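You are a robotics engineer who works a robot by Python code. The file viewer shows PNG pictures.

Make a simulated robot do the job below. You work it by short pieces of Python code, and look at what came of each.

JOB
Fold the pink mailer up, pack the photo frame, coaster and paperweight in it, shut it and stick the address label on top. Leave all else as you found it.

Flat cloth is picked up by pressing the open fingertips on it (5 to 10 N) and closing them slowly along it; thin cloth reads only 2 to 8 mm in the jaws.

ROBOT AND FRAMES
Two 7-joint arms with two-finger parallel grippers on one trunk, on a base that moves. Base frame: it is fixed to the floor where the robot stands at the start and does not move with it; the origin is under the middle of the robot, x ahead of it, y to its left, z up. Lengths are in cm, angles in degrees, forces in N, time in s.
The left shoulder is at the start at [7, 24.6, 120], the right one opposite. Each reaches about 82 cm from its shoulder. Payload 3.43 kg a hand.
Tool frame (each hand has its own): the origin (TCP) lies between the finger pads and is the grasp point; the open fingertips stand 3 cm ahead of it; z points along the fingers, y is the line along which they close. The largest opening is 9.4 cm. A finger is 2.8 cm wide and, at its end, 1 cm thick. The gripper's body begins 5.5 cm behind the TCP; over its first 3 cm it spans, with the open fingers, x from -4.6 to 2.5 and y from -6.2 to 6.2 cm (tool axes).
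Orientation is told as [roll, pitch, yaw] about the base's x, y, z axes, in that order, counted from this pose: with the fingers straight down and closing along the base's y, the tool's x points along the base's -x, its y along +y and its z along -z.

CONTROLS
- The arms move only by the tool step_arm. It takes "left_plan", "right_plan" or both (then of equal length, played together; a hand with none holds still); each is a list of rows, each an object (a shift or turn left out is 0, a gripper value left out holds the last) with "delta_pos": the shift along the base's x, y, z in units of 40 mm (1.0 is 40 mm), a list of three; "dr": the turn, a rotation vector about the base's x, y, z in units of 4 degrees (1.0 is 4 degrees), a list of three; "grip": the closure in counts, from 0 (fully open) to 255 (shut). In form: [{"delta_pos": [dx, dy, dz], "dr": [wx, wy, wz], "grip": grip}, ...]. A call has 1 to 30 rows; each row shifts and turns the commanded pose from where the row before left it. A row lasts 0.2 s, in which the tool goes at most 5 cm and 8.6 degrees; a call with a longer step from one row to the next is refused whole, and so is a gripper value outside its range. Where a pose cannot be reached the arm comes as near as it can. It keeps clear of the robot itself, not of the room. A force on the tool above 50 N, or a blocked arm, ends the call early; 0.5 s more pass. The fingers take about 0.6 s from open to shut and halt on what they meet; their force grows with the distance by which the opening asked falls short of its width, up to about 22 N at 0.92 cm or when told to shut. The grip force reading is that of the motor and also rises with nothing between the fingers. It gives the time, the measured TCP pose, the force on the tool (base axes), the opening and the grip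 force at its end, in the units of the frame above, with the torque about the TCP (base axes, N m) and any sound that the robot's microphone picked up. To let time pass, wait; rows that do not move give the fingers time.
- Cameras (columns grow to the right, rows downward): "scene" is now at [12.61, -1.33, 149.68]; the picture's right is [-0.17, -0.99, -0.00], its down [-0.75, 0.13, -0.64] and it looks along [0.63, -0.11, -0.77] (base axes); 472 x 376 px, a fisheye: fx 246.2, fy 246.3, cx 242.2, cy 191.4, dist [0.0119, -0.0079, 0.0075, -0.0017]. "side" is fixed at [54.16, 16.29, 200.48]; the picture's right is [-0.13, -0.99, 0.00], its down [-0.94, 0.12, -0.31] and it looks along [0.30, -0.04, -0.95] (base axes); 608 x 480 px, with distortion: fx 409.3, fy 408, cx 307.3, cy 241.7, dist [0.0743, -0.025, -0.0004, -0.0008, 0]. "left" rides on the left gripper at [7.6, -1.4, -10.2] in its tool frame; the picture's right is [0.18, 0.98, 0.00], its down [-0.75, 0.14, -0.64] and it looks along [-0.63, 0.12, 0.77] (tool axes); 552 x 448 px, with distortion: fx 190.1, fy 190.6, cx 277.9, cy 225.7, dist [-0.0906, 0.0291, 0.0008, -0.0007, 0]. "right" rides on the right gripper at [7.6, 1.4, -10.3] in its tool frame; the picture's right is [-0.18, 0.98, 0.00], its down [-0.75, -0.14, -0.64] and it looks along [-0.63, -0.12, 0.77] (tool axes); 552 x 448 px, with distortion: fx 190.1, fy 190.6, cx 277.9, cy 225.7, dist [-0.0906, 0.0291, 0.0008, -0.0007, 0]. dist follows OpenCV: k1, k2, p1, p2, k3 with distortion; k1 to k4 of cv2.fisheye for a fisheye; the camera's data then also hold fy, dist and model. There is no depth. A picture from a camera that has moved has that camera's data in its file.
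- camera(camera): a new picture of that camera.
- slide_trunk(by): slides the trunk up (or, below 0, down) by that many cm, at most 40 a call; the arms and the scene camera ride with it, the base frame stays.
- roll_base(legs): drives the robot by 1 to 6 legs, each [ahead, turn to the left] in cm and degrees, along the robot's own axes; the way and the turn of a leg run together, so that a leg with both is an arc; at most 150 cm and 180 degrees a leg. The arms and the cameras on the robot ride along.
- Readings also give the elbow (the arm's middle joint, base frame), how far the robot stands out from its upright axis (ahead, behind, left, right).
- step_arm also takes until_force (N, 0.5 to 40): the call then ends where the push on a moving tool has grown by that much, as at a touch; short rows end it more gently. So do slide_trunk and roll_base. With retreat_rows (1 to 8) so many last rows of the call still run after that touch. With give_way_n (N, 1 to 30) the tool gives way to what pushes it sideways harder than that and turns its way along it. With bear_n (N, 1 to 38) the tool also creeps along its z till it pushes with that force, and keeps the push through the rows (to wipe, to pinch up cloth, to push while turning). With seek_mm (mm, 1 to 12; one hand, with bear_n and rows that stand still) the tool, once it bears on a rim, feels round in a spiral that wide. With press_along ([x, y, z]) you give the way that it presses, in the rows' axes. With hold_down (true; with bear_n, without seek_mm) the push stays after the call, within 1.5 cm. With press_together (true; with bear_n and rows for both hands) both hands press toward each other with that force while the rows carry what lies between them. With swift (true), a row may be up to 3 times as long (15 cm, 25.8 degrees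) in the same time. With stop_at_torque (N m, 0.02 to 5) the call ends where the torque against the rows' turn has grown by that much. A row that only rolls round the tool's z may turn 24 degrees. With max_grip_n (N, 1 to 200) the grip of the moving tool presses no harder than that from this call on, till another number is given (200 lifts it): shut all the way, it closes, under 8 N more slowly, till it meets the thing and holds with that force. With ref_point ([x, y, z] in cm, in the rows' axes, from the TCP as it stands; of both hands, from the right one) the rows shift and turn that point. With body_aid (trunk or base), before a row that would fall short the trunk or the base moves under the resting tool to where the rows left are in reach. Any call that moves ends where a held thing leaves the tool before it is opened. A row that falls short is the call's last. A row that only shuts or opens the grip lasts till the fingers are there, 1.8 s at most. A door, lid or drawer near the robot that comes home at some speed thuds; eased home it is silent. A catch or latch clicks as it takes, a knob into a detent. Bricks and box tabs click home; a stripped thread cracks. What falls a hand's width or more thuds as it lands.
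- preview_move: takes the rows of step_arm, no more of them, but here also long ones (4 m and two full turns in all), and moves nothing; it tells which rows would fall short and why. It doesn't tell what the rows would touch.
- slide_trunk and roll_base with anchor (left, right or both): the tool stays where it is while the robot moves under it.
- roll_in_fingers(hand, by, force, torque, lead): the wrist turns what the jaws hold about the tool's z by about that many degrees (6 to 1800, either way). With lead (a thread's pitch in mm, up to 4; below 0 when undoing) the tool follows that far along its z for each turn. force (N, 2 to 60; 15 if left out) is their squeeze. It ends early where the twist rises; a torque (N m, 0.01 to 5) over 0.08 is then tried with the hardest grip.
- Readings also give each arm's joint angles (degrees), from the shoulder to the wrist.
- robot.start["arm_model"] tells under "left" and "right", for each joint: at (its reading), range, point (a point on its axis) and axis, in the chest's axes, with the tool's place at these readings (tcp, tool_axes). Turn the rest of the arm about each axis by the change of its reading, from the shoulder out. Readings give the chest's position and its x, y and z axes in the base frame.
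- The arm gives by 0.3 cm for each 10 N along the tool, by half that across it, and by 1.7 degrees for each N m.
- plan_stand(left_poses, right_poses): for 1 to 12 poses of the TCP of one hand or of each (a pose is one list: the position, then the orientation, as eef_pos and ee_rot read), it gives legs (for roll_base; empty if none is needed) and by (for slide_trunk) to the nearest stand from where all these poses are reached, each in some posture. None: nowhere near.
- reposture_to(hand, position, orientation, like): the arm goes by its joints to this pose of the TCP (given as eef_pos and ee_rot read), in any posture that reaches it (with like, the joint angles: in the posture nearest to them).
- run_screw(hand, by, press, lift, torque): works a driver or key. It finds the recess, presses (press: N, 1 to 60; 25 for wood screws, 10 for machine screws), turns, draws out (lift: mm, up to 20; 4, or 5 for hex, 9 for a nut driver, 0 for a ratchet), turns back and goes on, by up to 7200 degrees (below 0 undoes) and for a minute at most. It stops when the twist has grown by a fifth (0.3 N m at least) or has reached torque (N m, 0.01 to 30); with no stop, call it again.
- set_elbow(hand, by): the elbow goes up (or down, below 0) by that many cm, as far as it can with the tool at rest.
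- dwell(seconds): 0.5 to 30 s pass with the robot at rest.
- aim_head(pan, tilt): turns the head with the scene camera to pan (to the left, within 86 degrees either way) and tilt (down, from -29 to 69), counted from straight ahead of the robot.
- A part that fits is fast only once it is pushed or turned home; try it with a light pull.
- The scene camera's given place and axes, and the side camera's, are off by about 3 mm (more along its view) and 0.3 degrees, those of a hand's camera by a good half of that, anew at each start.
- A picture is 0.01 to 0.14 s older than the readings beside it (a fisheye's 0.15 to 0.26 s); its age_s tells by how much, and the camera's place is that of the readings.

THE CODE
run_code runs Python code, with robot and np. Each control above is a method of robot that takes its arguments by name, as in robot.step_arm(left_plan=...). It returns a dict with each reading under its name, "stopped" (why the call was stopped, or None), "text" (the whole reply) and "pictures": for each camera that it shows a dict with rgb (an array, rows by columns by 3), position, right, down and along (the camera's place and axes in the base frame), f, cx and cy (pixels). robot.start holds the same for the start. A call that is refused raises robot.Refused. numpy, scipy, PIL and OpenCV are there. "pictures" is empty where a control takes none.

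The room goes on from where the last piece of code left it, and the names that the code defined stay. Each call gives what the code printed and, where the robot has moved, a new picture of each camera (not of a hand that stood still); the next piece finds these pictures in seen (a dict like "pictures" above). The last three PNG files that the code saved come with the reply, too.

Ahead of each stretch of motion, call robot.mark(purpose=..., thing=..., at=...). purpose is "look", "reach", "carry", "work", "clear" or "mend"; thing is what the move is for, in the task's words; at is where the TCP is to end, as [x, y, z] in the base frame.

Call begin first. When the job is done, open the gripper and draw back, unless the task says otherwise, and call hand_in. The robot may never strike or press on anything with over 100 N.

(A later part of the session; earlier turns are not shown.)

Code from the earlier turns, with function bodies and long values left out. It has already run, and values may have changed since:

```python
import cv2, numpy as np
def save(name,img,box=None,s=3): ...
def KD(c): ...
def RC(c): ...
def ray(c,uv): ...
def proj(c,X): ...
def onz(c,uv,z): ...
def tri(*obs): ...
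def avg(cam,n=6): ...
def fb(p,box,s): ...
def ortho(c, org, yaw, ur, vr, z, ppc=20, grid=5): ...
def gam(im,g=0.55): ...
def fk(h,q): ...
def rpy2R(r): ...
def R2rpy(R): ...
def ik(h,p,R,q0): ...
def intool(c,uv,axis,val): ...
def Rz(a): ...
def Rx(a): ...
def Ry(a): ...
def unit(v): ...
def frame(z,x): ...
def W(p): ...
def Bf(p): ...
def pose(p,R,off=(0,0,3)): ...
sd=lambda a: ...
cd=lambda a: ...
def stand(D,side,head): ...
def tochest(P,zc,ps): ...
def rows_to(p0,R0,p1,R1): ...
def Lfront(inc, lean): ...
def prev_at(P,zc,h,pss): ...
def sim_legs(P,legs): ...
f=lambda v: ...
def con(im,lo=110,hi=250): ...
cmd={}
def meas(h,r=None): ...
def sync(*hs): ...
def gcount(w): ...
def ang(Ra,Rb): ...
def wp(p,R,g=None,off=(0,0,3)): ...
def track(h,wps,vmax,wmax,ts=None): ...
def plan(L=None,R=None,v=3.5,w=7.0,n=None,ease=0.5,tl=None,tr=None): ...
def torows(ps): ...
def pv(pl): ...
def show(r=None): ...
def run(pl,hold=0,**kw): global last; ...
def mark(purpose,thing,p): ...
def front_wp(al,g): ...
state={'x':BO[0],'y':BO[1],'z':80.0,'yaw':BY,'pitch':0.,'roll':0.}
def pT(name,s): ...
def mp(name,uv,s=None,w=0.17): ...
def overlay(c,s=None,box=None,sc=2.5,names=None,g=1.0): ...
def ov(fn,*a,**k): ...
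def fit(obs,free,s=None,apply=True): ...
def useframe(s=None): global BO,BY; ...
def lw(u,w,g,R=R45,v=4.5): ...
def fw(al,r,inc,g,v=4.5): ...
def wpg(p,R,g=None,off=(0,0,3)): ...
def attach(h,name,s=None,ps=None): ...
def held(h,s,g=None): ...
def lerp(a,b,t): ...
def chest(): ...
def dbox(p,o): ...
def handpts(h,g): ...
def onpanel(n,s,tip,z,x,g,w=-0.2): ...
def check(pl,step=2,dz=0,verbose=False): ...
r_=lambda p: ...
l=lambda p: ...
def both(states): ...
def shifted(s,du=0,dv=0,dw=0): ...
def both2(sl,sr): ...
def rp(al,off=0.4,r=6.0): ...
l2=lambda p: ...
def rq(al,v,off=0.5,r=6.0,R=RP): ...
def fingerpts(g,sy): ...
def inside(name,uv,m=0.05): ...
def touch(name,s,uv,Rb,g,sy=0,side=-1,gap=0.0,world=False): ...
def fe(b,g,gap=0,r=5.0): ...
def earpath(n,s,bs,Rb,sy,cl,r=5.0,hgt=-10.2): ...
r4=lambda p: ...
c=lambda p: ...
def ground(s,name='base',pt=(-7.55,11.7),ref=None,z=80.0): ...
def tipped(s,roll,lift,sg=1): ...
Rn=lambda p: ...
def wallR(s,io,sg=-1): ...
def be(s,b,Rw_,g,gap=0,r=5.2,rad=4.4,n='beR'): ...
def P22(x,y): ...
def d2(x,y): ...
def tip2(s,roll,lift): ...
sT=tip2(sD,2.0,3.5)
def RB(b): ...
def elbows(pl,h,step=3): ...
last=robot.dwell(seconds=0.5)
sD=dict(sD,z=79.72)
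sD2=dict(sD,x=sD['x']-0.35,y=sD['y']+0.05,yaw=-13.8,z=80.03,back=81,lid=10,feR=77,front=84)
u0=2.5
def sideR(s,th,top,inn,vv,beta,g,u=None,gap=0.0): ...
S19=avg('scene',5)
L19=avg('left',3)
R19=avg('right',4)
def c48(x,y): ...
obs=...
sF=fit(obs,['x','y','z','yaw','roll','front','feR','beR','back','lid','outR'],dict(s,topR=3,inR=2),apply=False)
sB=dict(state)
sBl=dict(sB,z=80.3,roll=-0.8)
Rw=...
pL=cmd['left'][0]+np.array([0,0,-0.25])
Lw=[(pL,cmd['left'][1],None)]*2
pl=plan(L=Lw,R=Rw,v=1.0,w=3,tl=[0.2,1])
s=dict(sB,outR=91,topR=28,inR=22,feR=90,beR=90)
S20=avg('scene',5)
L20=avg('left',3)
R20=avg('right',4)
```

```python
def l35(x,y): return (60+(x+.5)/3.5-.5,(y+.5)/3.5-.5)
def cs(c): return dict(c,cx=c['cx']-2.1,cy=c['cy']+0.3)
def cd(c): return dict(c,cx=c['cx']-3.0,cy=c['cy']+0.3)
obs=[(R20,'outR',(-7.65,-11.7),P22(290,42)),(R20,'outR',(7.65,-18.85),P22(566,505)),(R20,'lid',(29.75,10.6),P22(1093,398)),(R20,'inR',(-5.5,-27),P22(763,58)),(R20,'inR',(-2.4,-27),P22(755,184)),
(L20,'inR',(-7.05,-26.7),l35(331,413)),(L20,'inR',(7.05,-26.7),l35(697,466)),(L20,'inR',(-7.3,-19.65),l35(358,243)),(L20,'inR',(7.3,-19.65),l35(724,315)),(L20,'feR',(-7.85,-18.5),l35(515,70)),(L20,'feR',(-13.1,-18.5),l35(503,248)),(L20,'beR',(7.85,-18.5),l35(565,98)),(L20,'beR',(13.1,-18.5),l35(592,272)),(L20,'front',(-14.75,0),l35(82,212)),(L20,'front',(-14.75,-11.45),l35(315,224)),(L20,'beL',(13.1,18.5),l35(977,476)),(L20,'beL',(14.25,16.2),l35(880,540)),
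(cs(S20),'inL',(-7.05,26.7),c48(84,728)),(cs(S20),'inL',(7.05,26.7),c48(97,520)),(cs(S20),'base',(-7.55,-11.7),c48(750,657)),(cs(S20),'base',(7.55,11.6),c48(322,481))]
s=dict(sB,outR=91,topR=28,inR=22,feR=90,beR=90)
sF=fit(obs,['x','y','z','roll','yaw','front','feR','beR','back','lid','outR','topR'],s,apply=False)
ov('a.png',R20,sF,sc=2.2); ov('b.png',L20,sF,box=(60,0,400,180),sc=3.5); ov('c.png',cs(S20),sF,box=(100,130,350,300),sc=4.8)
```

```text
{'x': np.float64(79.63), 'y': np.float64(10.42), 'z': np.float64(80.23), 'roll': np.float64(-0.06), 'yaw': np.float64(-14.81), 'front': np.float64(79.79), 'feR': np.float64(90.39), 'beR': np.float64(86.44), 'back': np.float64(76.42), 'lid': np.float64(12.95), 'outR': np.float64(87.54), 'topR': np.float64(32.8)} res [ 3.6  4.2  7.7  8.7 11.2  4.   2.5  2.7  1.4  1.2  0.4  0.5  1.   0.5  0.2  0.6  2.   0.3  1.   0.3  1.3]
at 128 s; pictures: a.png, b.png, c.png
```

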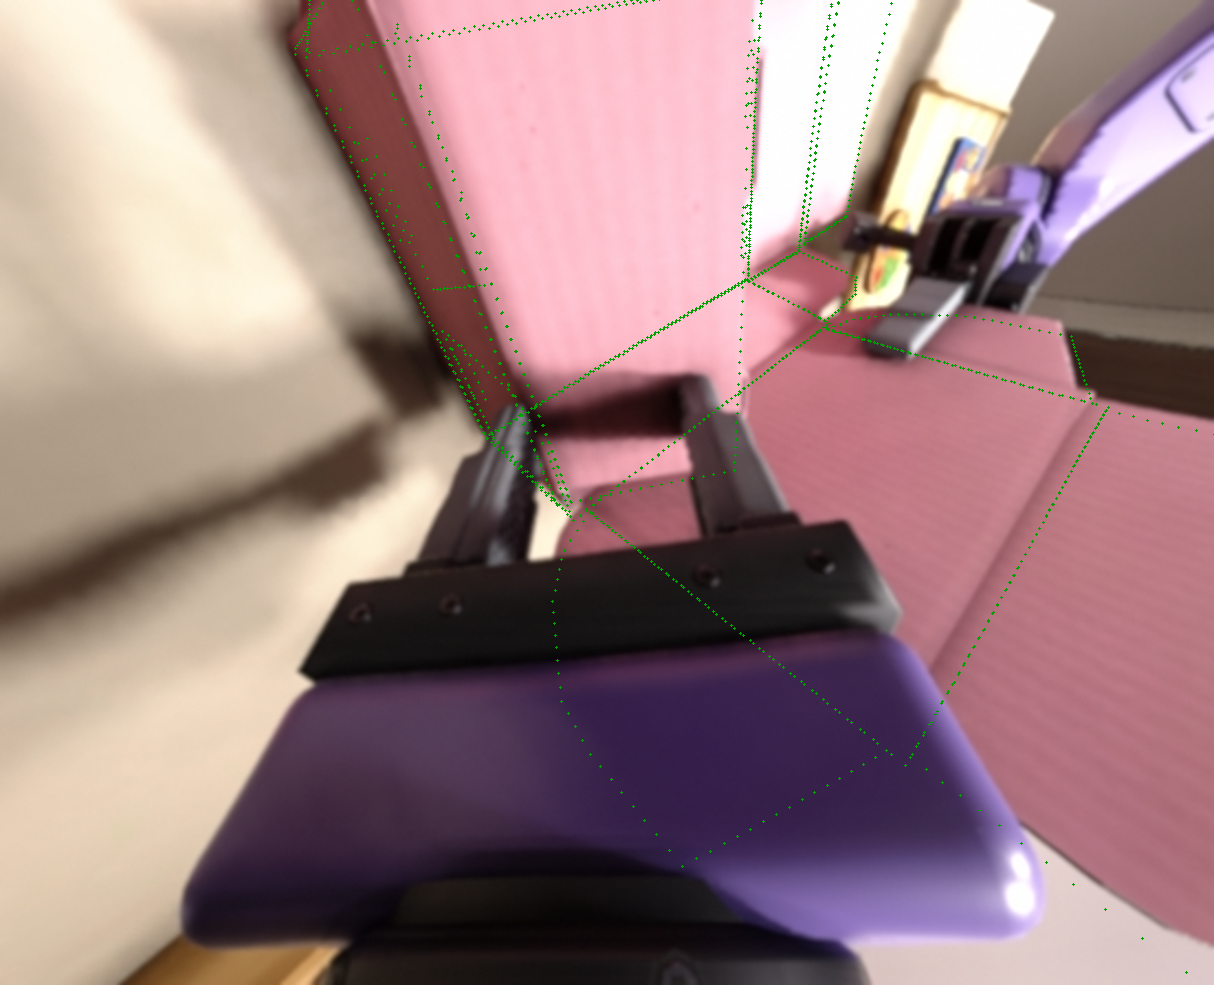

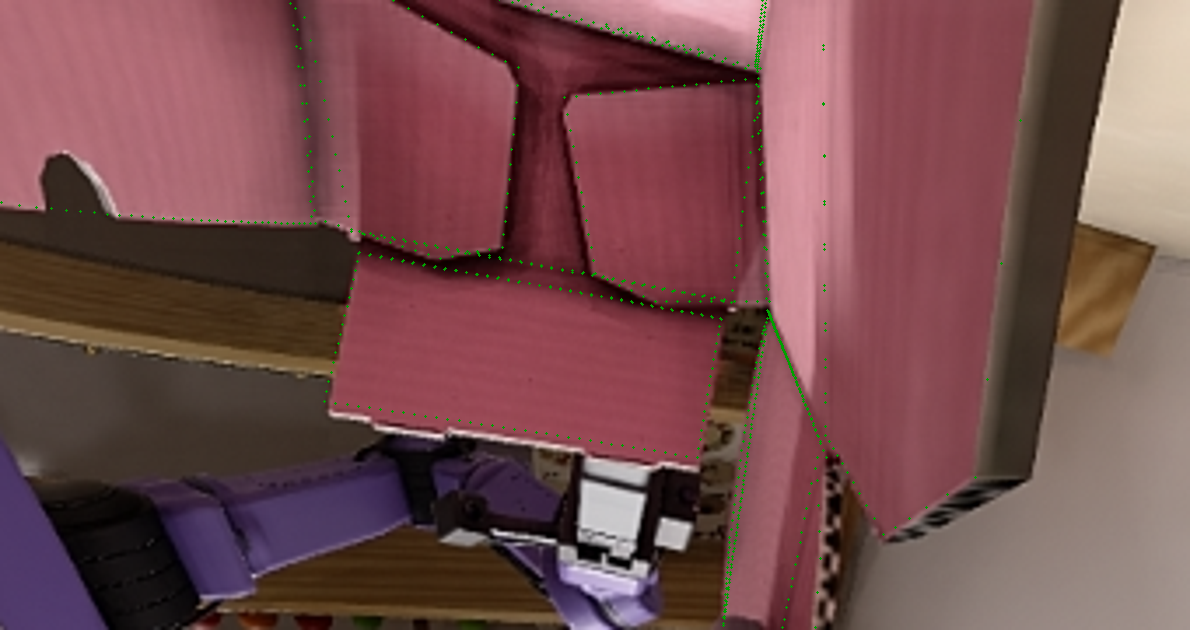

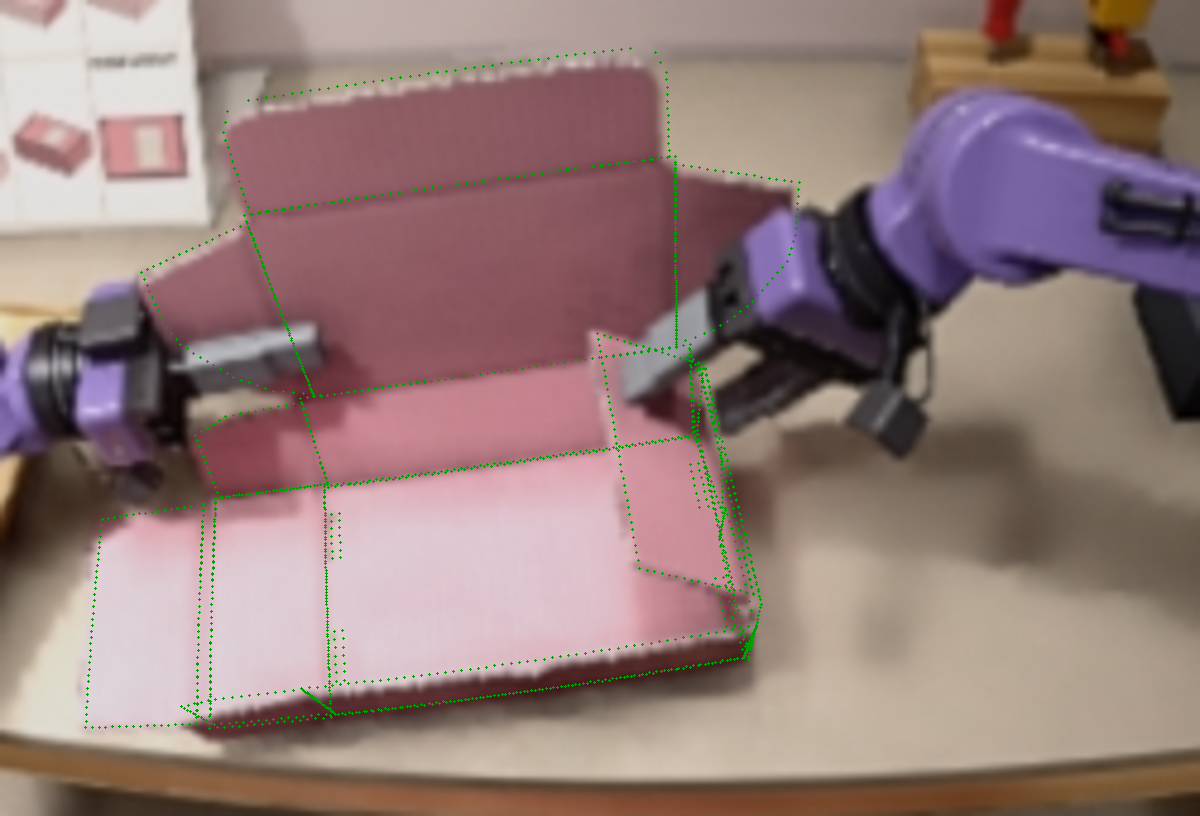

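```python
state.update(sF); state.update(z=80.05,roll=0,outR=89); useframe(); sB=dict(state); show()
def RB2(b,lean): return Rx(b)@frame((np.sin(np.radians(lean)),0,-np.cos(np.radians(lean))),(-1,0,0))
def rollpose(s,sd,th,top,inn,vv,Rb,u,gap=0.1,sy=None,gmin=0.9):
    sg=1 if sd=='L' else -1; s=dict(s); s['out'+sd]=th; s['top'+sd]=top; s['in'+sd]=inn
    sy=sy or -sg*int(np.sign(Rb[1,1])); R,t=pT('out'+sd,s)
    def f(g):
        w=touch('in'+sd,s,(u,sg*vv),Rb,g,sy); Q=(fingerpts(g,-sy)@w[1].T+w[0]-t)@R
        m=np.abs(Q[:,1])<19.2
        if not m.any(): m=np.abs(Q[:,1])<np.abs(Q[:,1]).min()+0.3
        return (-(Q[m,2]-0.09)).min()-0.2-gap,w
    g=5.0
    for i in range(8):
        e,w=f(g); g=float(np.clip(g-e/abs(Rb[1,1]),gmin,9.3))
    return f(g)[1]
p,R=meas('right'); Rr,t=pT('inR',sB); print('tip in panel',((np.array([[0,2.75,3],[0,3.75,3]])@R.T+p-t)@Rr))
tab=[(89,45,35,25.4,35,10,3.6),(89,55,48,25.2,28,12,3.5),(89,65,60,24.9,20,14,3.4),(89,75,70,24.9,12,14,3.4),(89,83,80,25.1,5,14,3.4),(90,90,88,25.7,0,14,3.4)]
Rw=[rollpose(sB,'R',a,b,c_,vv,RB2(be_,le),u,gap=0.2) for a,b,c_,vv,be_,le,u in tab]
for w in Rw: print(Bf(w[0]+3*w[1][:,2]),round(w[2],2))
attach('left','lid',sB,cmd['left']); sE=dict(sB,back=87,lid=5,z=79.95)
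print(Bf(cmd['left'][0]),Bf(held('left',sE)[0]))
pl=plan(R=Rw,v=1.0,w=3); check(pl); pv(pl)
H=handpts('right',2); Rl,tl=pT('lid',sE)
for w in Rw: X=(H[:,:3]@w[1].T+w[0]-tl)@Rl; print('lid clearance',(X[:,2]-H[:,3]).min().round(2))
```

```text
t 128.0 stopped: None []
  l tip [ 9.19  8.98 12.87] z [ 0.04 -1.    0.02] x [ 0.01 -0.02 -1.  ] F [0.38 0.51 3.1 ] T [-0.01  0.07 -0.01] w 0.66 gf 22.0 dev 0.22 0.4 q [  85.   53.   65.   84.   40.  -72. -106.]
  r tip [ 3.88 -9.6   9.68] z [ 0.13  0.64 -0.76] x [-0.99  0.07 -0.11] F [-0.75  0.11  2.6 ] T [0.14 0.06 0.  ] w 5.55 gf 1.0 dev 0.32 0.1 q [ 84.  58.  88. 114. -61. -56.  64.]
  >> left joints allow a turn about the tool's z of: [100.0, -290.0]
  >> right joints allow a turn about the tool's z of: [210.0, -240.0]
tip in panel [[  3.84 -24.86  -0.41]
 [  3.83 -25.86  -0.48]]
[ 4.32 -9.11  7.09] 8.14
[ 4.22 -9.05  5.32] 7.65
[ 4.05 -9.46  4.1 ] 6.27
[ 3.88 -9.99  3.08] 4.84
[  3.67 -10.63   2.23] 3.36
[  3.44 -11.29   1.26] 1.92
[ 9.23 11.92 12.67] [ 7.65 11.92 12.76]
right ikerr 0.0 q [ 93.  36.  71. 112. -84. -83. 104.] q4 112.0 116.0 {'table': 0.9}
preview(15 rows): every row is in reach
lid clearance -0.99
lid clearance -0.48
lid clearance 0.09
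lid clearance 0.29
lid clearance 0.53
lid clearance 0.8
at 128 s; pictures: scene, side
```

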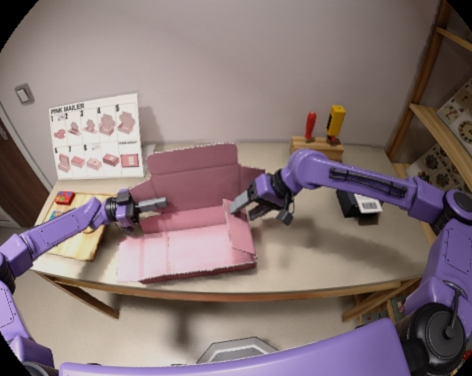

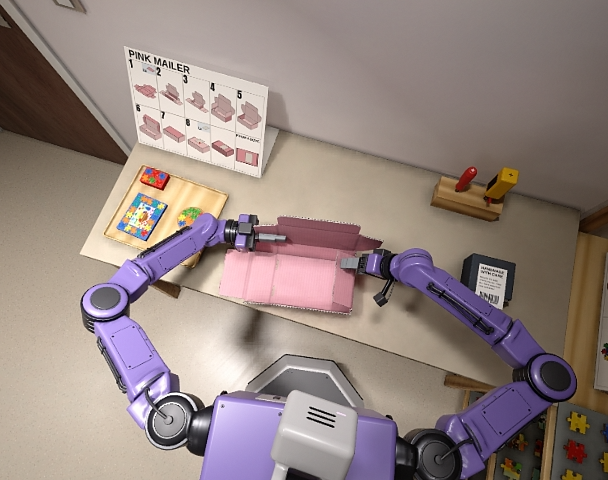

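```python
w0=touch('inR',dict(sB,topR=36,inR=26),(3.6,-25.3),RB2(39,11),7.6,1)
tab=[(89,45,37,25.15,35,13,2.9),(89,55,48,25.05,28,14,2.7),(89,65,60,24.9,20,14,2.7),(89,75,70,24.9,12,14,2.8)]
Rw=[w0]+[rollpose(sB,'R',a,b,c_,vv,RB2(be_,le),u,gap=0.2) for a,b,c_,vv,be_,le,u in tab]
for w in Rw: print(Bf(w[0]+3*w[1][:,2]),round(w[2],2))
sE=dict(sB,back=87,lid=3.5,z=79.92)
Lw=[(*cmd['left'],None),held('left',lerp(sB,sE,0.6)),held('left',sE),held('left',sE)]
pl=plan(L=Lw,R=Rw,v=1.0,w=3,tl=[0.2,0.6,0.85,1],tr=[0.18,0.4,0.6,0.8,1],n=17)
check(pl)
mark('work','roll the right inner wall down into the mailer',pl['right'][-1][0])
run(pl,hold=2)
s=dict(sE,z=80.05,outR=89,topR=75,inR=70,feR=90,beR=90)
S21=avg('scene',5); L21=avg('left',3); R21=avg('right',4)
ov('a.png',R21,s,sc=2.2); ov('b.png',L21,s,box=(60,0,400,180),sc=3.5); ov('c.png',cs(S21),s,box=(100,130,350,300),sc=4.8)
```

```text
[ 4.42 -9.82  8.61] 7.6
[ 3.76 -9.24  6.98] 7.92
[ 3.5  -9.14  5.43] 7.49
[ 3.35 -9.46  4.1 ] 6.27
[ 3.28 -9.99  3.08] 4.84
left ikerr 0.0 q [  85.   55.   65.   87.   39.  -71. -108.] q4 83.0 87.0 {'table': 2.0, 'tray': 4.9, 'coaster': 4.9}
right ikerr 0.0 q [ 91.  44.  76. 116. -86. -74.  98.] q4 115.0 118.0 {'table': 2.0}
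t 132.4 stopped: None []
  l tip [ 7.53  9.11 13.06] z [ 0.04 -1.    0.03] x [ 0.03 -0.03 -1.  ] F [ 0.44 -2.06 -0.4 ] T [0.59 0.06 0.04] w 0.66 gf 22.3 dev 0.49 0.5 q [  84.   55.   65.   88.   39.  -70. -109.]
  r tip [ 3.42 -9.33  4.81] z [ 0.25  0.23 -0.94] x [-0.97  0.06 -0.25] F [ 0.75  3.82 32.  ] T [ 0.87  0.16 -0.01] w 5.24 gf 11.3 dev 1.79 2.0 q [ 90.  45.  79. 116. -85. -74.  97.]
  >> left joints allow a turn about the tool's z of: [70.0, -290.0]
  >> right joints allow a turn about the tool's z of: [70.0, -270.0]
at 135 s; pictures: scene, right, left, side, a.png, b.png, c.png
```

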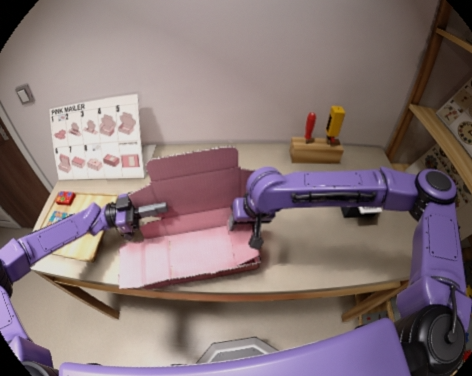

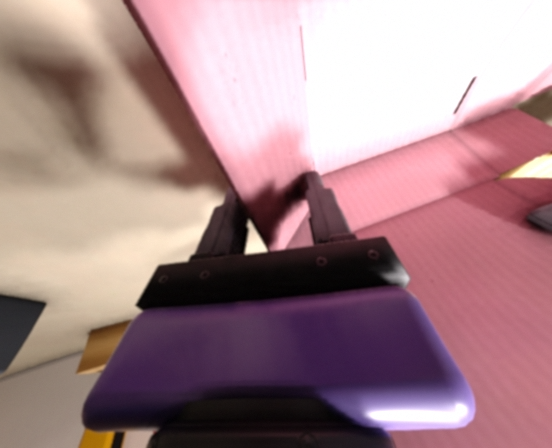

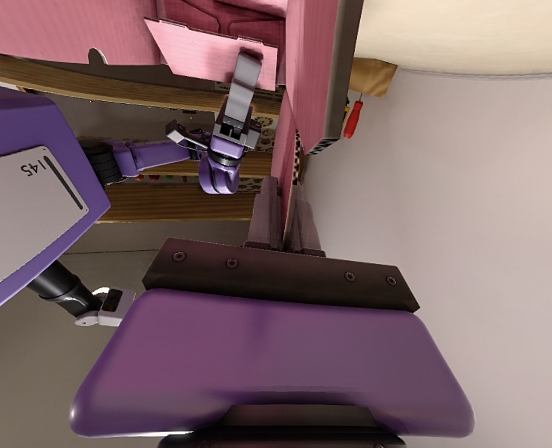

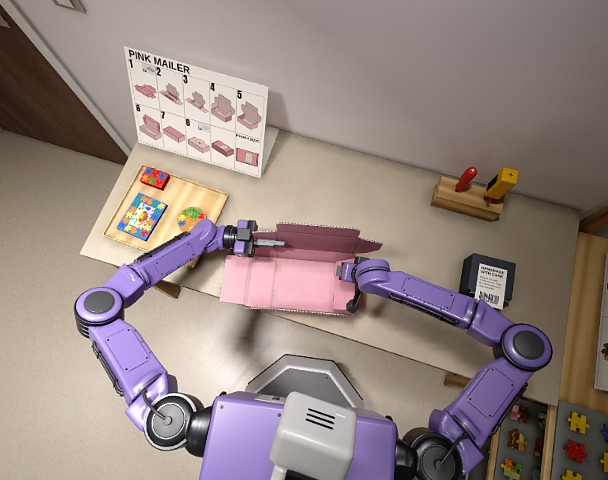

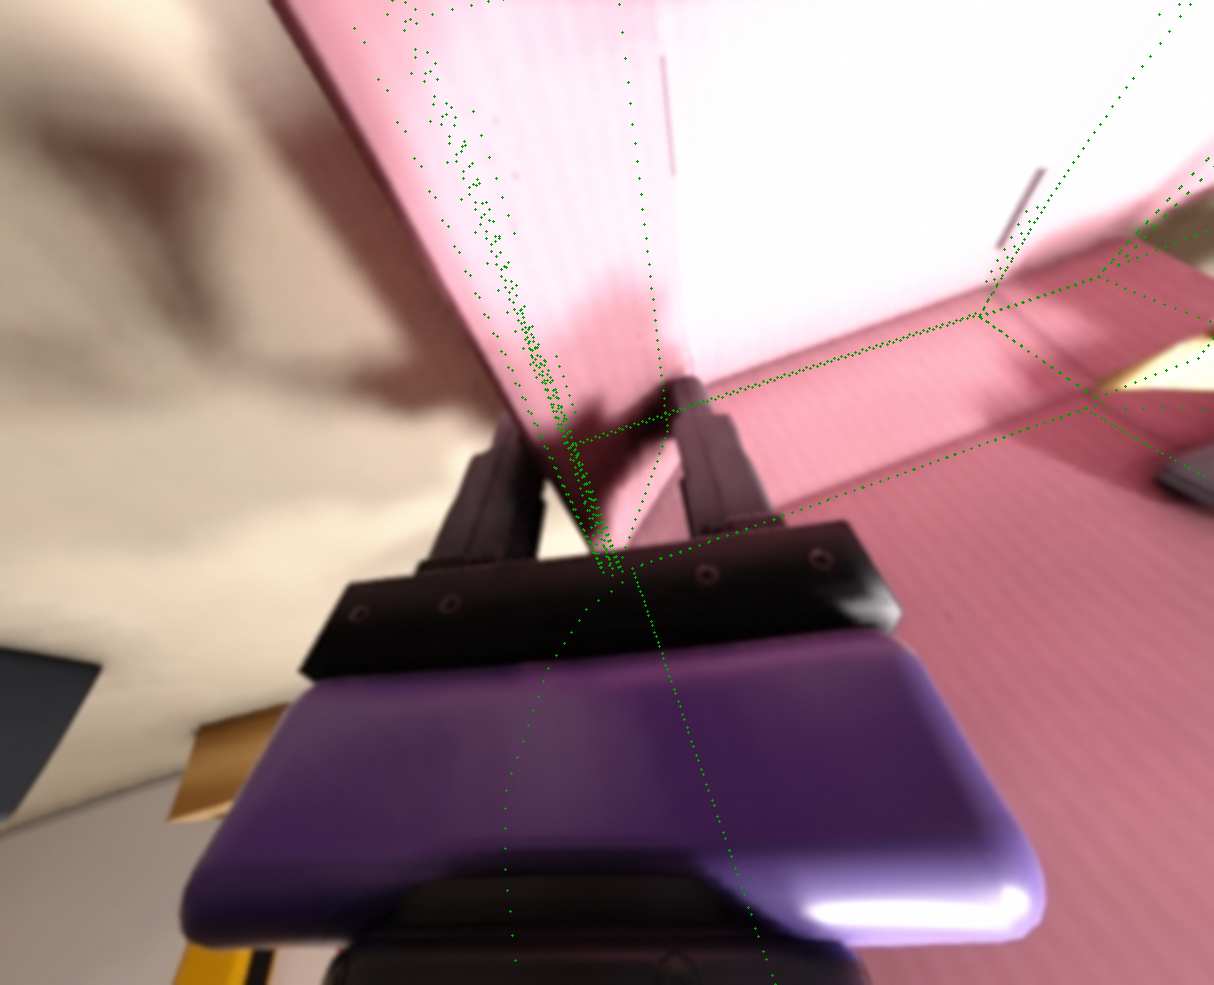

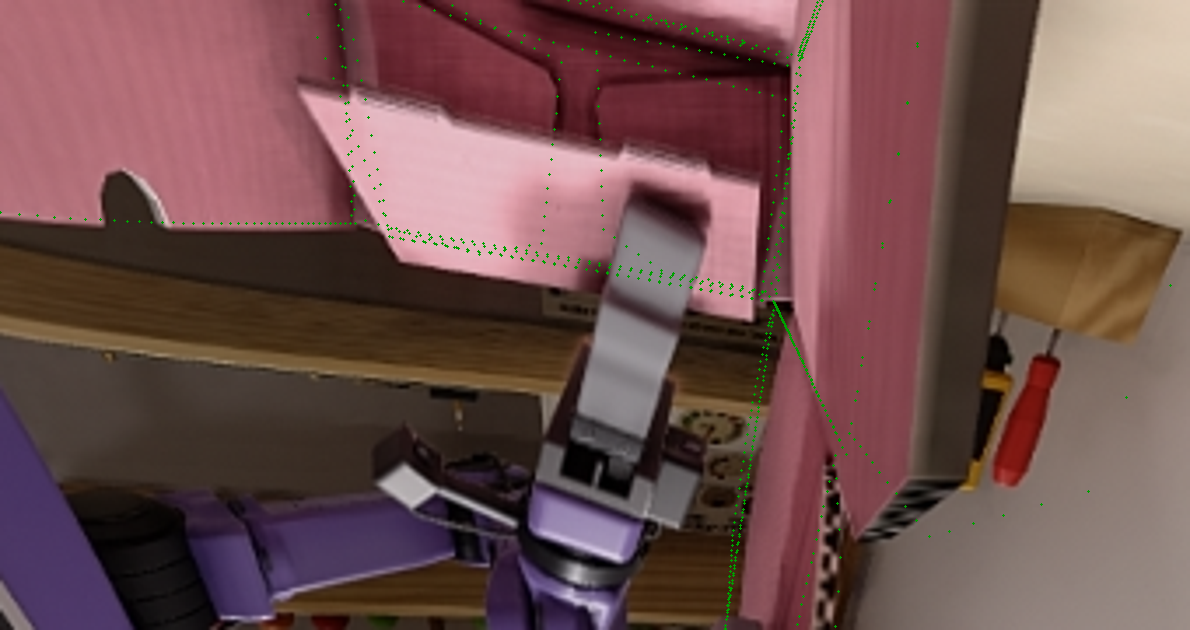

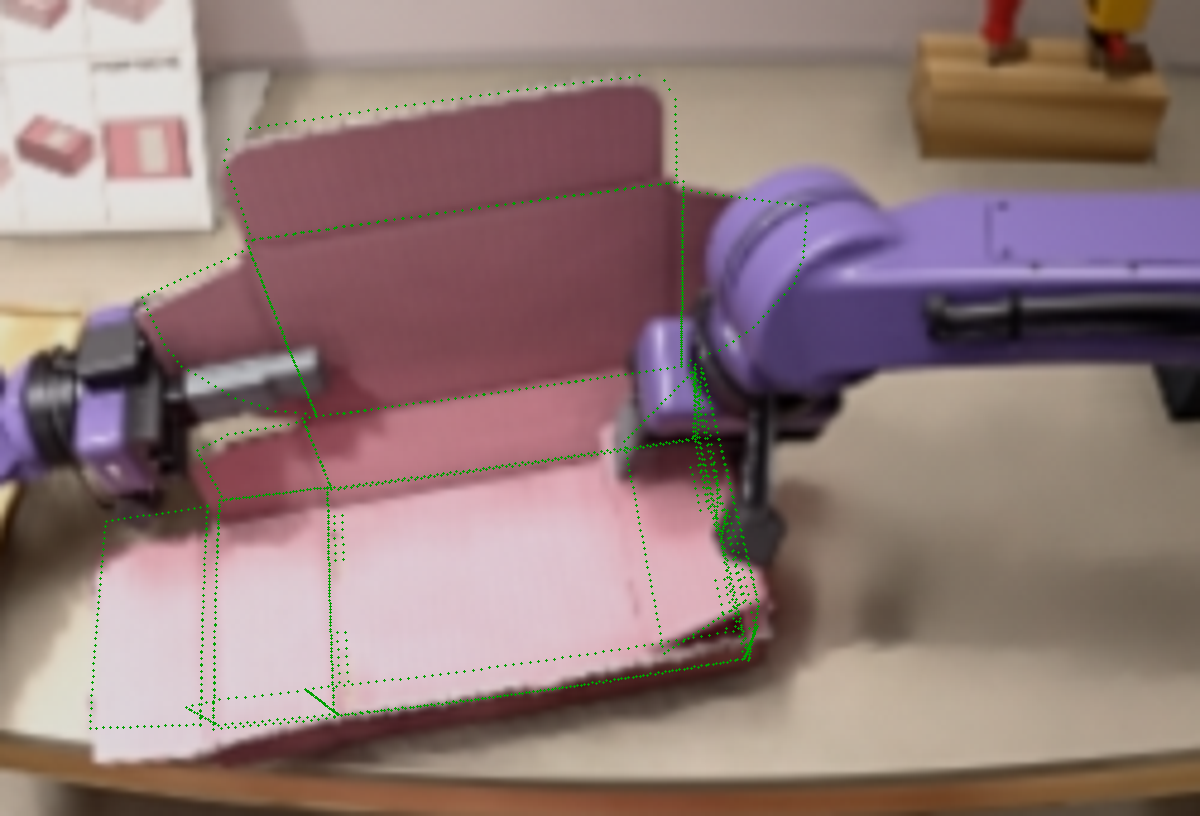

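```python
D21=avg('side',6)
save('a.png',gam(R21['rgb'],0.7),(150,100,400,280),5); save('b.png',gam(L21['rgb'],0.8),(130,0,310,110),6.5); save('c.png',S21['rgb'],(205,195,295,285),11)
```

```text
at 135 s; pictures: a.png, b.png, c.png
```

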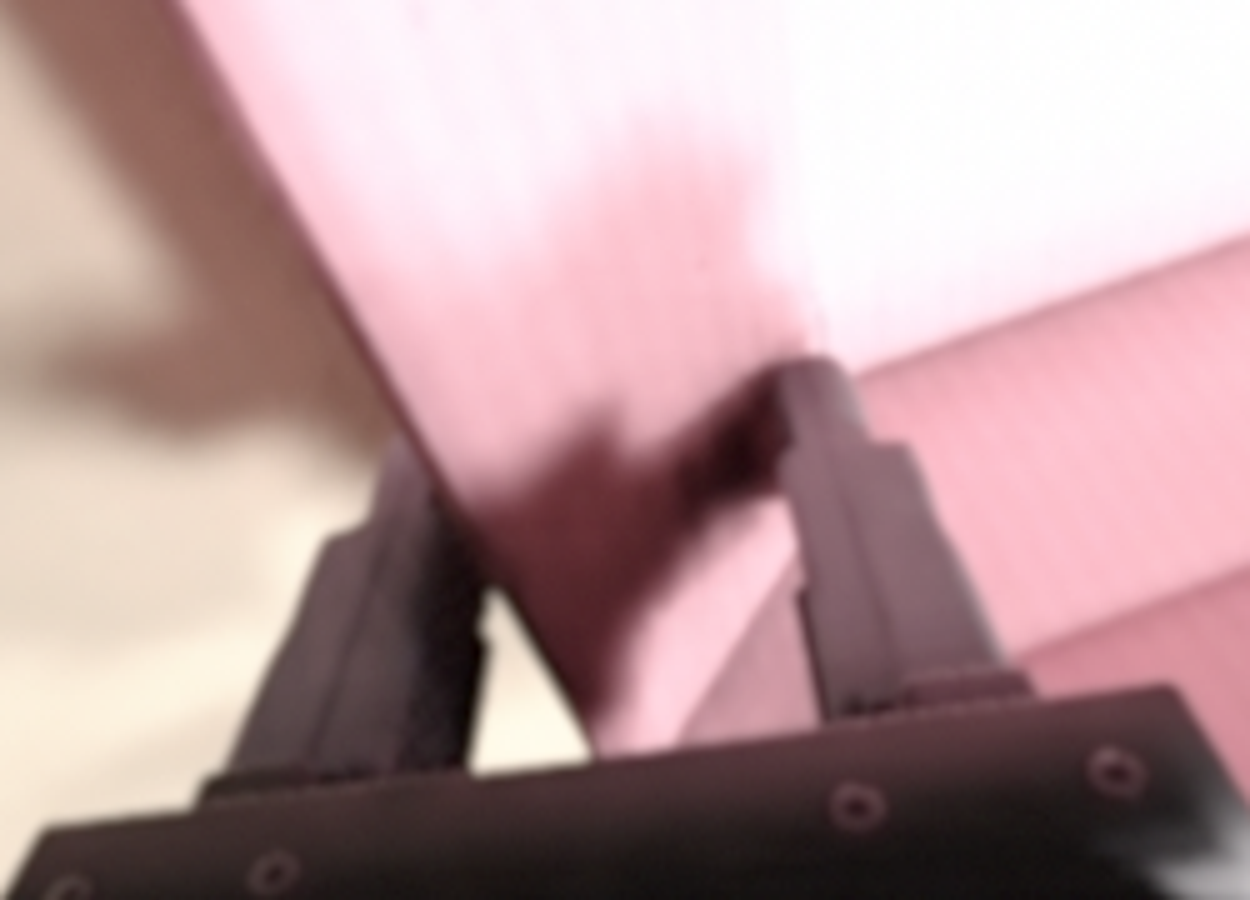

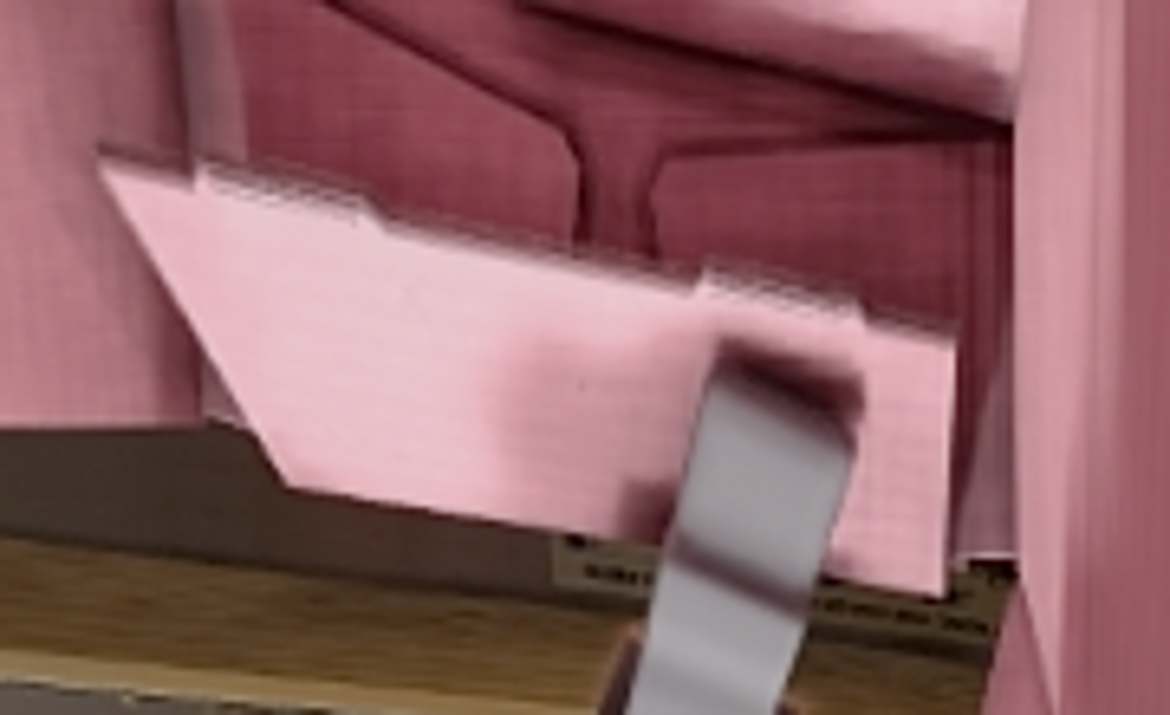

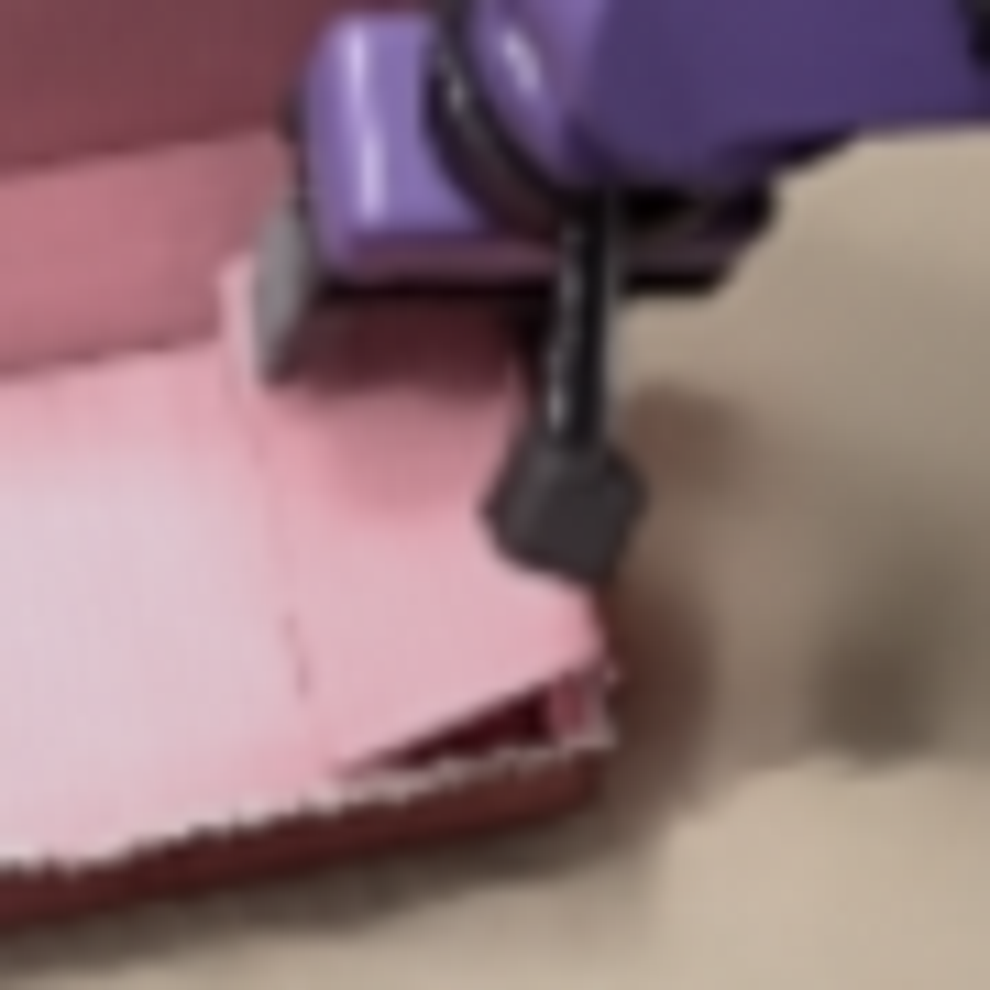

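```python
def l65(x,y): return (130+(x+.5)/6.5-.5,(y+.5)/6.5-.5)
obs=[(L21,'inR',(-7.05,-26.7),l65(98,155)),(L21,'inR',(7.05,-26.7),l65(955,338)),(L21,'inR',(-7.3,-19.65),l65(287,480)),(L21,'inR',(7.3,-19.65),l65(944,592)),(L21,'feR',(-7.85,-18.5),l65(577,125)),(L21,'beR',(7.85,-18.5),l65(655,155)),(L21,'front',(-14.75,-11.45),l65(203,418)),(L21,'beR',(14.55,-11.45),l65(1012,556)),(L21,'base',(7.55,-11.6),l65(1008,128)),(L21,'front',(-14.75,0),l35(135,226)),(L21,'beL',(13.1,18.5),l35(905,478)),(L21,'beL',(14.25,16.2),l35(858,540)),
(R21,'base',(2.4,10.9),P22(1043,169)),(R21,'base',(5.5,10.9),P22(1000,247)),(R21,'base',(7.55,11.6),P22(990,283)),(R21,'inR',(-5.5,-27),P22(662,55)),(R21,'inR',(-2.4,-27),P22(674,176)),
(cs(S21),'inL',(-7.05,26.7),c48(92,760)),(cs(S21),'inL',(7.05,26.7),c48(97,545)),(cs(S21),'base',(-7.55,-11.7),c48(762,657)),(cs(S21),'base',(7.55,11.6),c48(326,502))]
s=dict(sE,z=80.05,outR=89,topR=25,inR=105,feR=90,beR=90)
sF=fit(obs,['x','y','z','roll','yaw','front','feR','beR','back','outR','topR','inR'],s,apply=False)
ov('a.png',R21,sF,sc=2.2); ov('b.png',L21,sF,box=(130,0,310,110),sc=6.5,g=0.8); ov('c.png',cs(S21),sF,box=(100,130,350,300),sc=4.8)
p,R=meas('right'); g=last['right_gripper_width']; Rb,tb=pT('base',sF)
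for nm,P in (('lead',[[x,g/2-0.15,3] for x in(-1.4,1.4)]),('trail',[[x,-g/2+0.15,z] for z in(3,0) for x in(-1.4,1.4)])): print(nm,((np.array(P)@R.T+p-tb)@Rb).round(2))
for n,v in (('outR',-18.85),('topR',-19.65),('inR',-26.7)): print(n,((mp(n,(3,v),sF,0.09)-tb)@Rb).round(2))
print('ears',((np.r_[mp('feR',[(-14.25,-16.2)],sF),mp('beR',[(14.25,-16.2)],sF)]-tb)@Rb).round(2))
```

```text
{'x': np.float64(78.72), 'y': np.float64(10.28), 'z': np.float64(80.23), 'roll': np.float64(0.02), 'yaw': np.float64(-12.09), 'front': np.float64(79.46), 'feR': np.float64(90.94), 'beR': np.float64(86.14), 'back': np.float64(78.83), 'outR': np.float64(88.96), 'topR': np.float64(-0.02), 'inR': np.float64(129.31)} res [ 1.   0.5  1.   0.8  1.1  0.6  0.7  0.8  1.4  1.1  0.6  2.2  4.1  4.   4.4  4.1 15.2  1.3  1.3  0.4  1. ]
lead [[ 5.29 -6.9   5.52]
 [ 2.59 -6.61  4.84]]
trail [[  5.07 -11.69   4.33]
 [  2.37 -11.4    3.65]
 [  4.28 -12.36   7.15]
 [  1.58 -12.06   6.46]]
outR [[  3.   -11.83   7.24]]
topR [[  3.   -11.84   8.04]]
inR [[ 3.   -6.31  3.67]]
ears [[ -4.11 -11.29   7.55]
 [  4.19 -11.69   7.58]]
at 135 s; pictures: a.png, b.png, c.png
```

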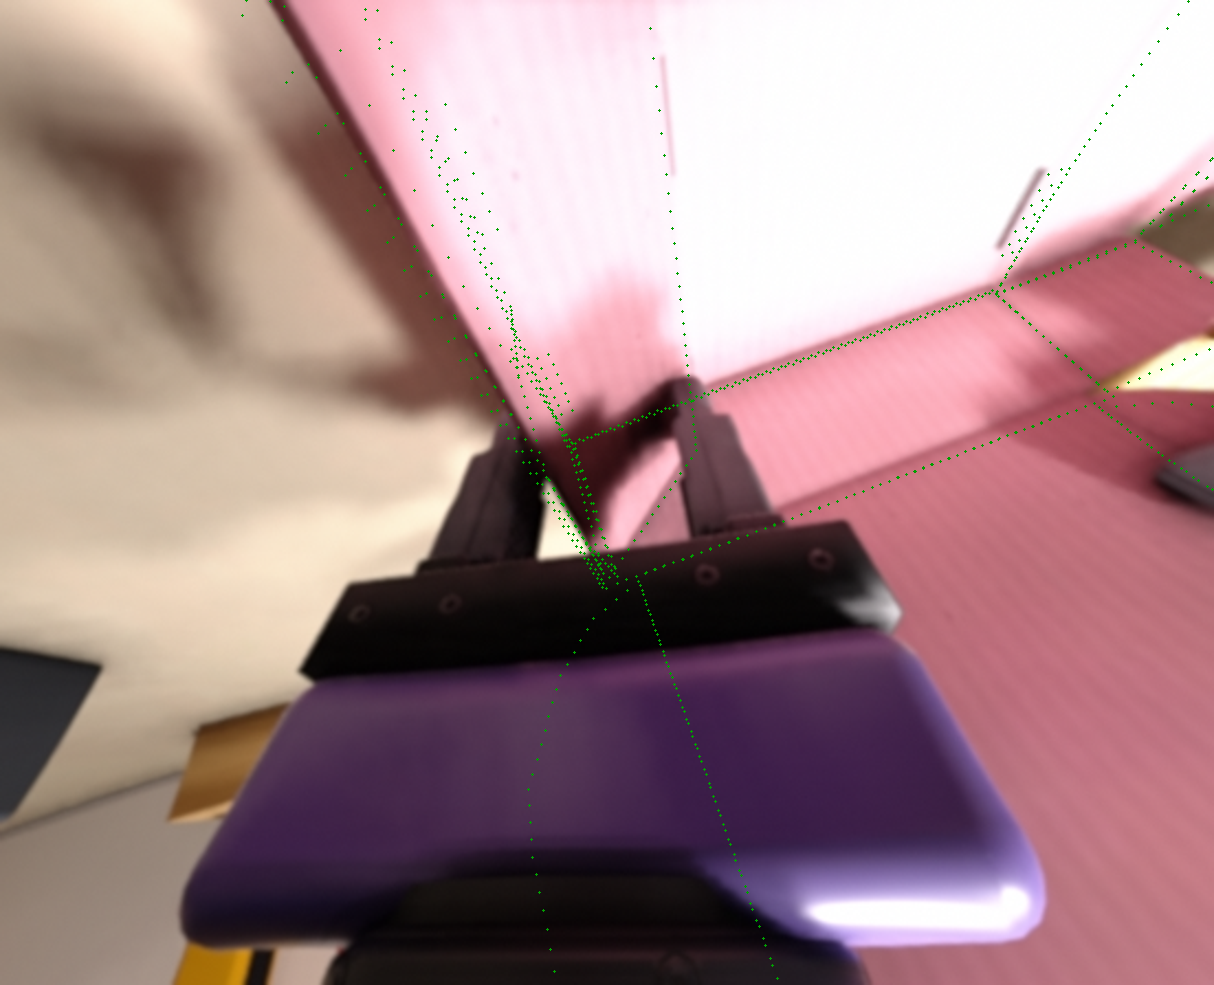

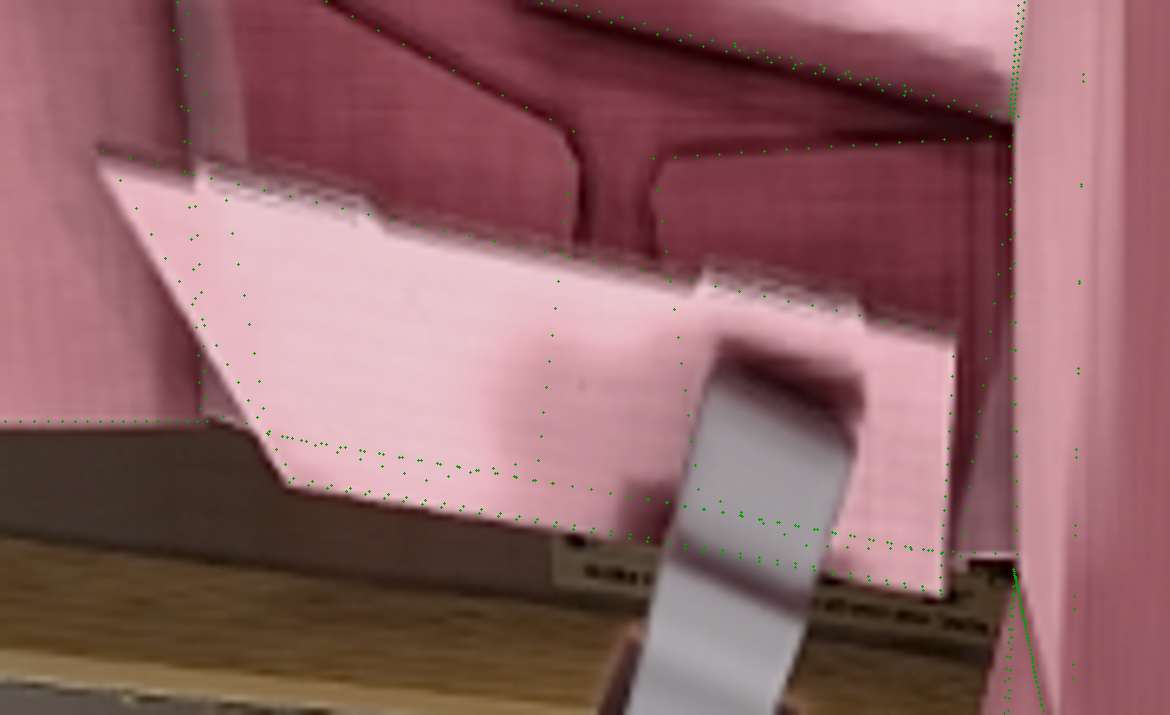

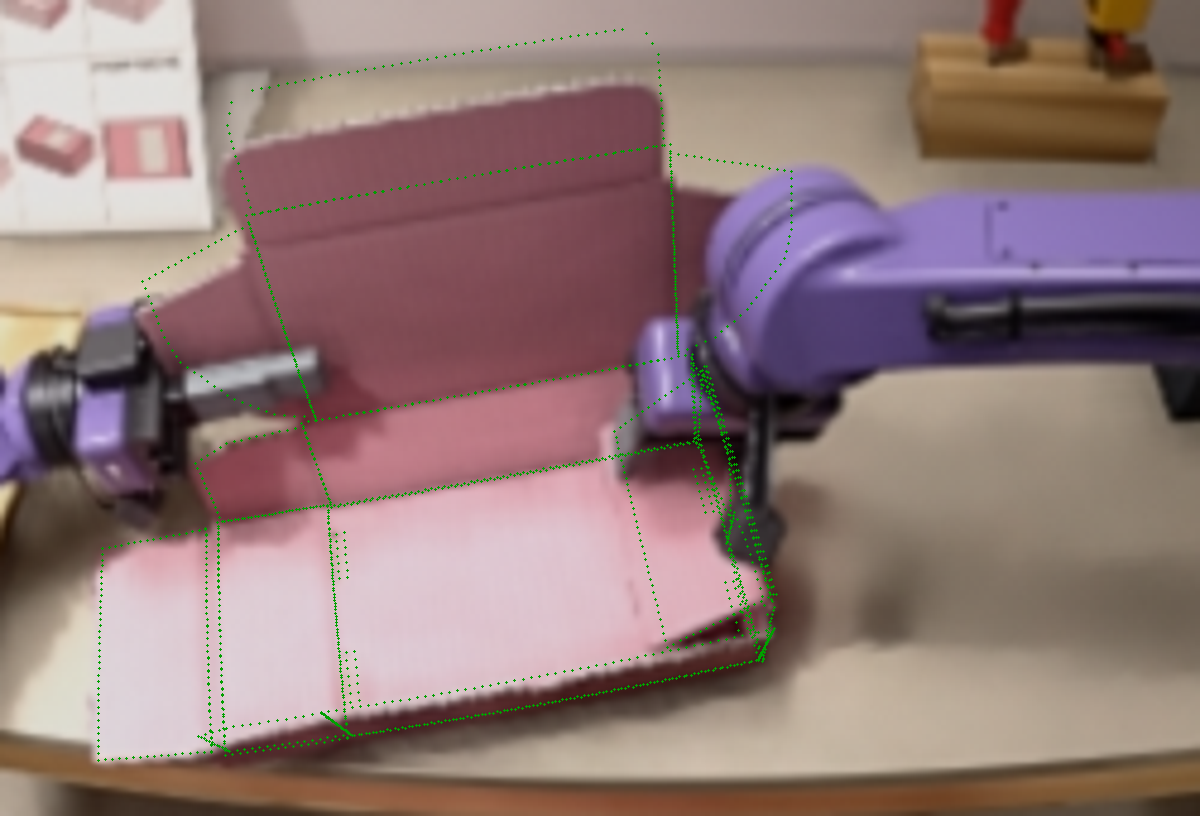

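```python
sF=fit([(cs(S21),'lid',(29.75,10.6),c48(248,247)),(cs(S21),'lid',(29.75,-10.6),c48(666,180))],['lid'],sF,apply=False)
state.update(sF); state.update(z=80.15,roll=0); useframe(); sB=dict(state); show()
print('cmd L',Bf(cmd['left'][0]),'meas',Bf(meas('left')[0])); print(last['chest position'],last['chest axes'])
def RY(gam_,b,lean): return Rz(-gam_)@RB2(b,lean)
Rw=[rollpose(sB,'R',89,0,122,25.3,RY(0,14,14),2.6,gap=0.15),rollpose(sB,'R',89,3,105,25.3,RY(0,17,14),2.6,gap=0.15),rollpose(sB,'R',89,5,90,25.3,RY(0,20,14),2.6,gap=0.1)]
for w in Rw: print(Bf(w[0]+3*w[1][:,2]),round(w[2],2))
attach('left','lid',sB)
sP=dict(sB,z=79.6,roll=1.5); sP=ground(sP,pt=(7.55,11),ref=dict(sB,z=79.6)); sE=dict(sP,back=91,lid=0)
for s in (sP,sE): print(Bf(held('left',s)[0]))
```

```text
{'lid': np.float64(12.73)} res [0.8 3.2]
t 132.4 stopped: None []
  l tip [ 8.81  9.07 13.06] z [-0.   -1.    0.03] x [ 0.03 -0.03 -1.  ] F [ 0.34 -2.07 -0.4 ] T [0.6  0.04 0.04] w 0.66 gf 22.3 dev 0.49 0.5 q [  84.   55.   65.   88.   39.  -70. -109.]
  r tip [ 3.83 -9.15  4.81] z [ 0.26  0.22 -0.94] x [-0.96  0.1  -0.25] F [ 0.93  3.78 32.  ] T [ 0.88  0.12 -0.01] w 5.24 gf 11.3 dev 1.79 2.0 q [ 90.  45.  79. 116. -85. -74.  97.]
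  >> left joints allow a turn about the tool's z of: [70.0, -290.0]
  >> right joints allow a turn about the tool's z of: [70.0, -270.0]
cmd L [ 9.21 11.86 12.73] meas [ 8.83 12.07 12.96]
[36.06, 20.21, 112.17] [[0.9657, -0.2595, 0.0026], [0.2595, 0.9657, -0.0008], [-0.0023, 0.0015, 1.0]]
[ 3.36 -9.55  5.08] 5.75
[ 3.45 -9.33  6.16] 6.37
[ 3.51 -9.27  7.25] 6.56
[ 8.83 11.73 12.43]
[ 7.34 11.73 12.57]
at 135 s; pictures: none, as the robot has not moved
```

```python
p,R=meas('right'); w0=(p+np.array([0,0,-0.1]),R,5.3)
Rw2=[w0]+Rw+[Rw[-1]]
Lw=[held('left',lerp(sB,sP,0.5)),held('left',sP),held('left',lerp(sP,sE,0.5)),held('left',sE)]
pl=plan(L=Lw,R=Rw2,v=1.0,w=3,tl=[0.2,0.5,0.75,1],tr=[0.17,0.3,0.45,0.6,1],n=15)
check(pl)
mark('mend','bring the back wall upright so that its ear clears the fold',pl['left'][-1][0])
run(pl,hold=2)
s=dict(sB,back=89,lid=2,topR=5,inR=90)
S22=avg('scene',5); L22=avg('left',3); R22=avg('right',4)
ov('a.png',R22,s,sc=2.2); ov('b.png',L22,s,box=(60,0,400,180),sc=3.5); ov('c.png',cs(S22),s,box=(100,130,350,300),sc=4.8)
```

```text
left ikerr 0.0 q [  85.   57.   64.   92.   37.  -67. -110.] q4 87.0 92.0 {'table': 1.9, 'tray': 5.0, 'coaster': 5.4}
right ikerr 0.0 q [ 90.  50.  82. 118. -80. -69.  89.] q4 115.0 118.0 {'table': 2.0}
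t 138.7 stopped: None []
  l tip [ 7.14  8.98 13.05] z [ 0.   -1.    0.01] x [ 0.03 -0.01 -1.  ] F [1.77 2.73 7.1 ] T [-0.13 -0.14  0.07] w 0.66 gf 22.3 dev 0.55 0.9 q [  85.   58.   64.   93.   37.  -66. -111.]
  r tip [ 3.73 -9.12  7.67] z [ 0.24  0.32 -0.91] x [-0.97  0.08 -0.23] F [-0.28 -1.08  2.1 ] T [-0.01 -0.02  0.02] w 6.58 gf 0.4 dev 0.51 0.6 q [ 89.  49.  83. 118. -80. -71.  90.]
  >> left joints allow a turn about the tool's z of: [70.0, -290.0]
  >> right joints allow a turn about the tool's z of: [80.0, -260.0]
at 139 s; pictures: scene, right, left, side, a.png, b.png, c.png
```

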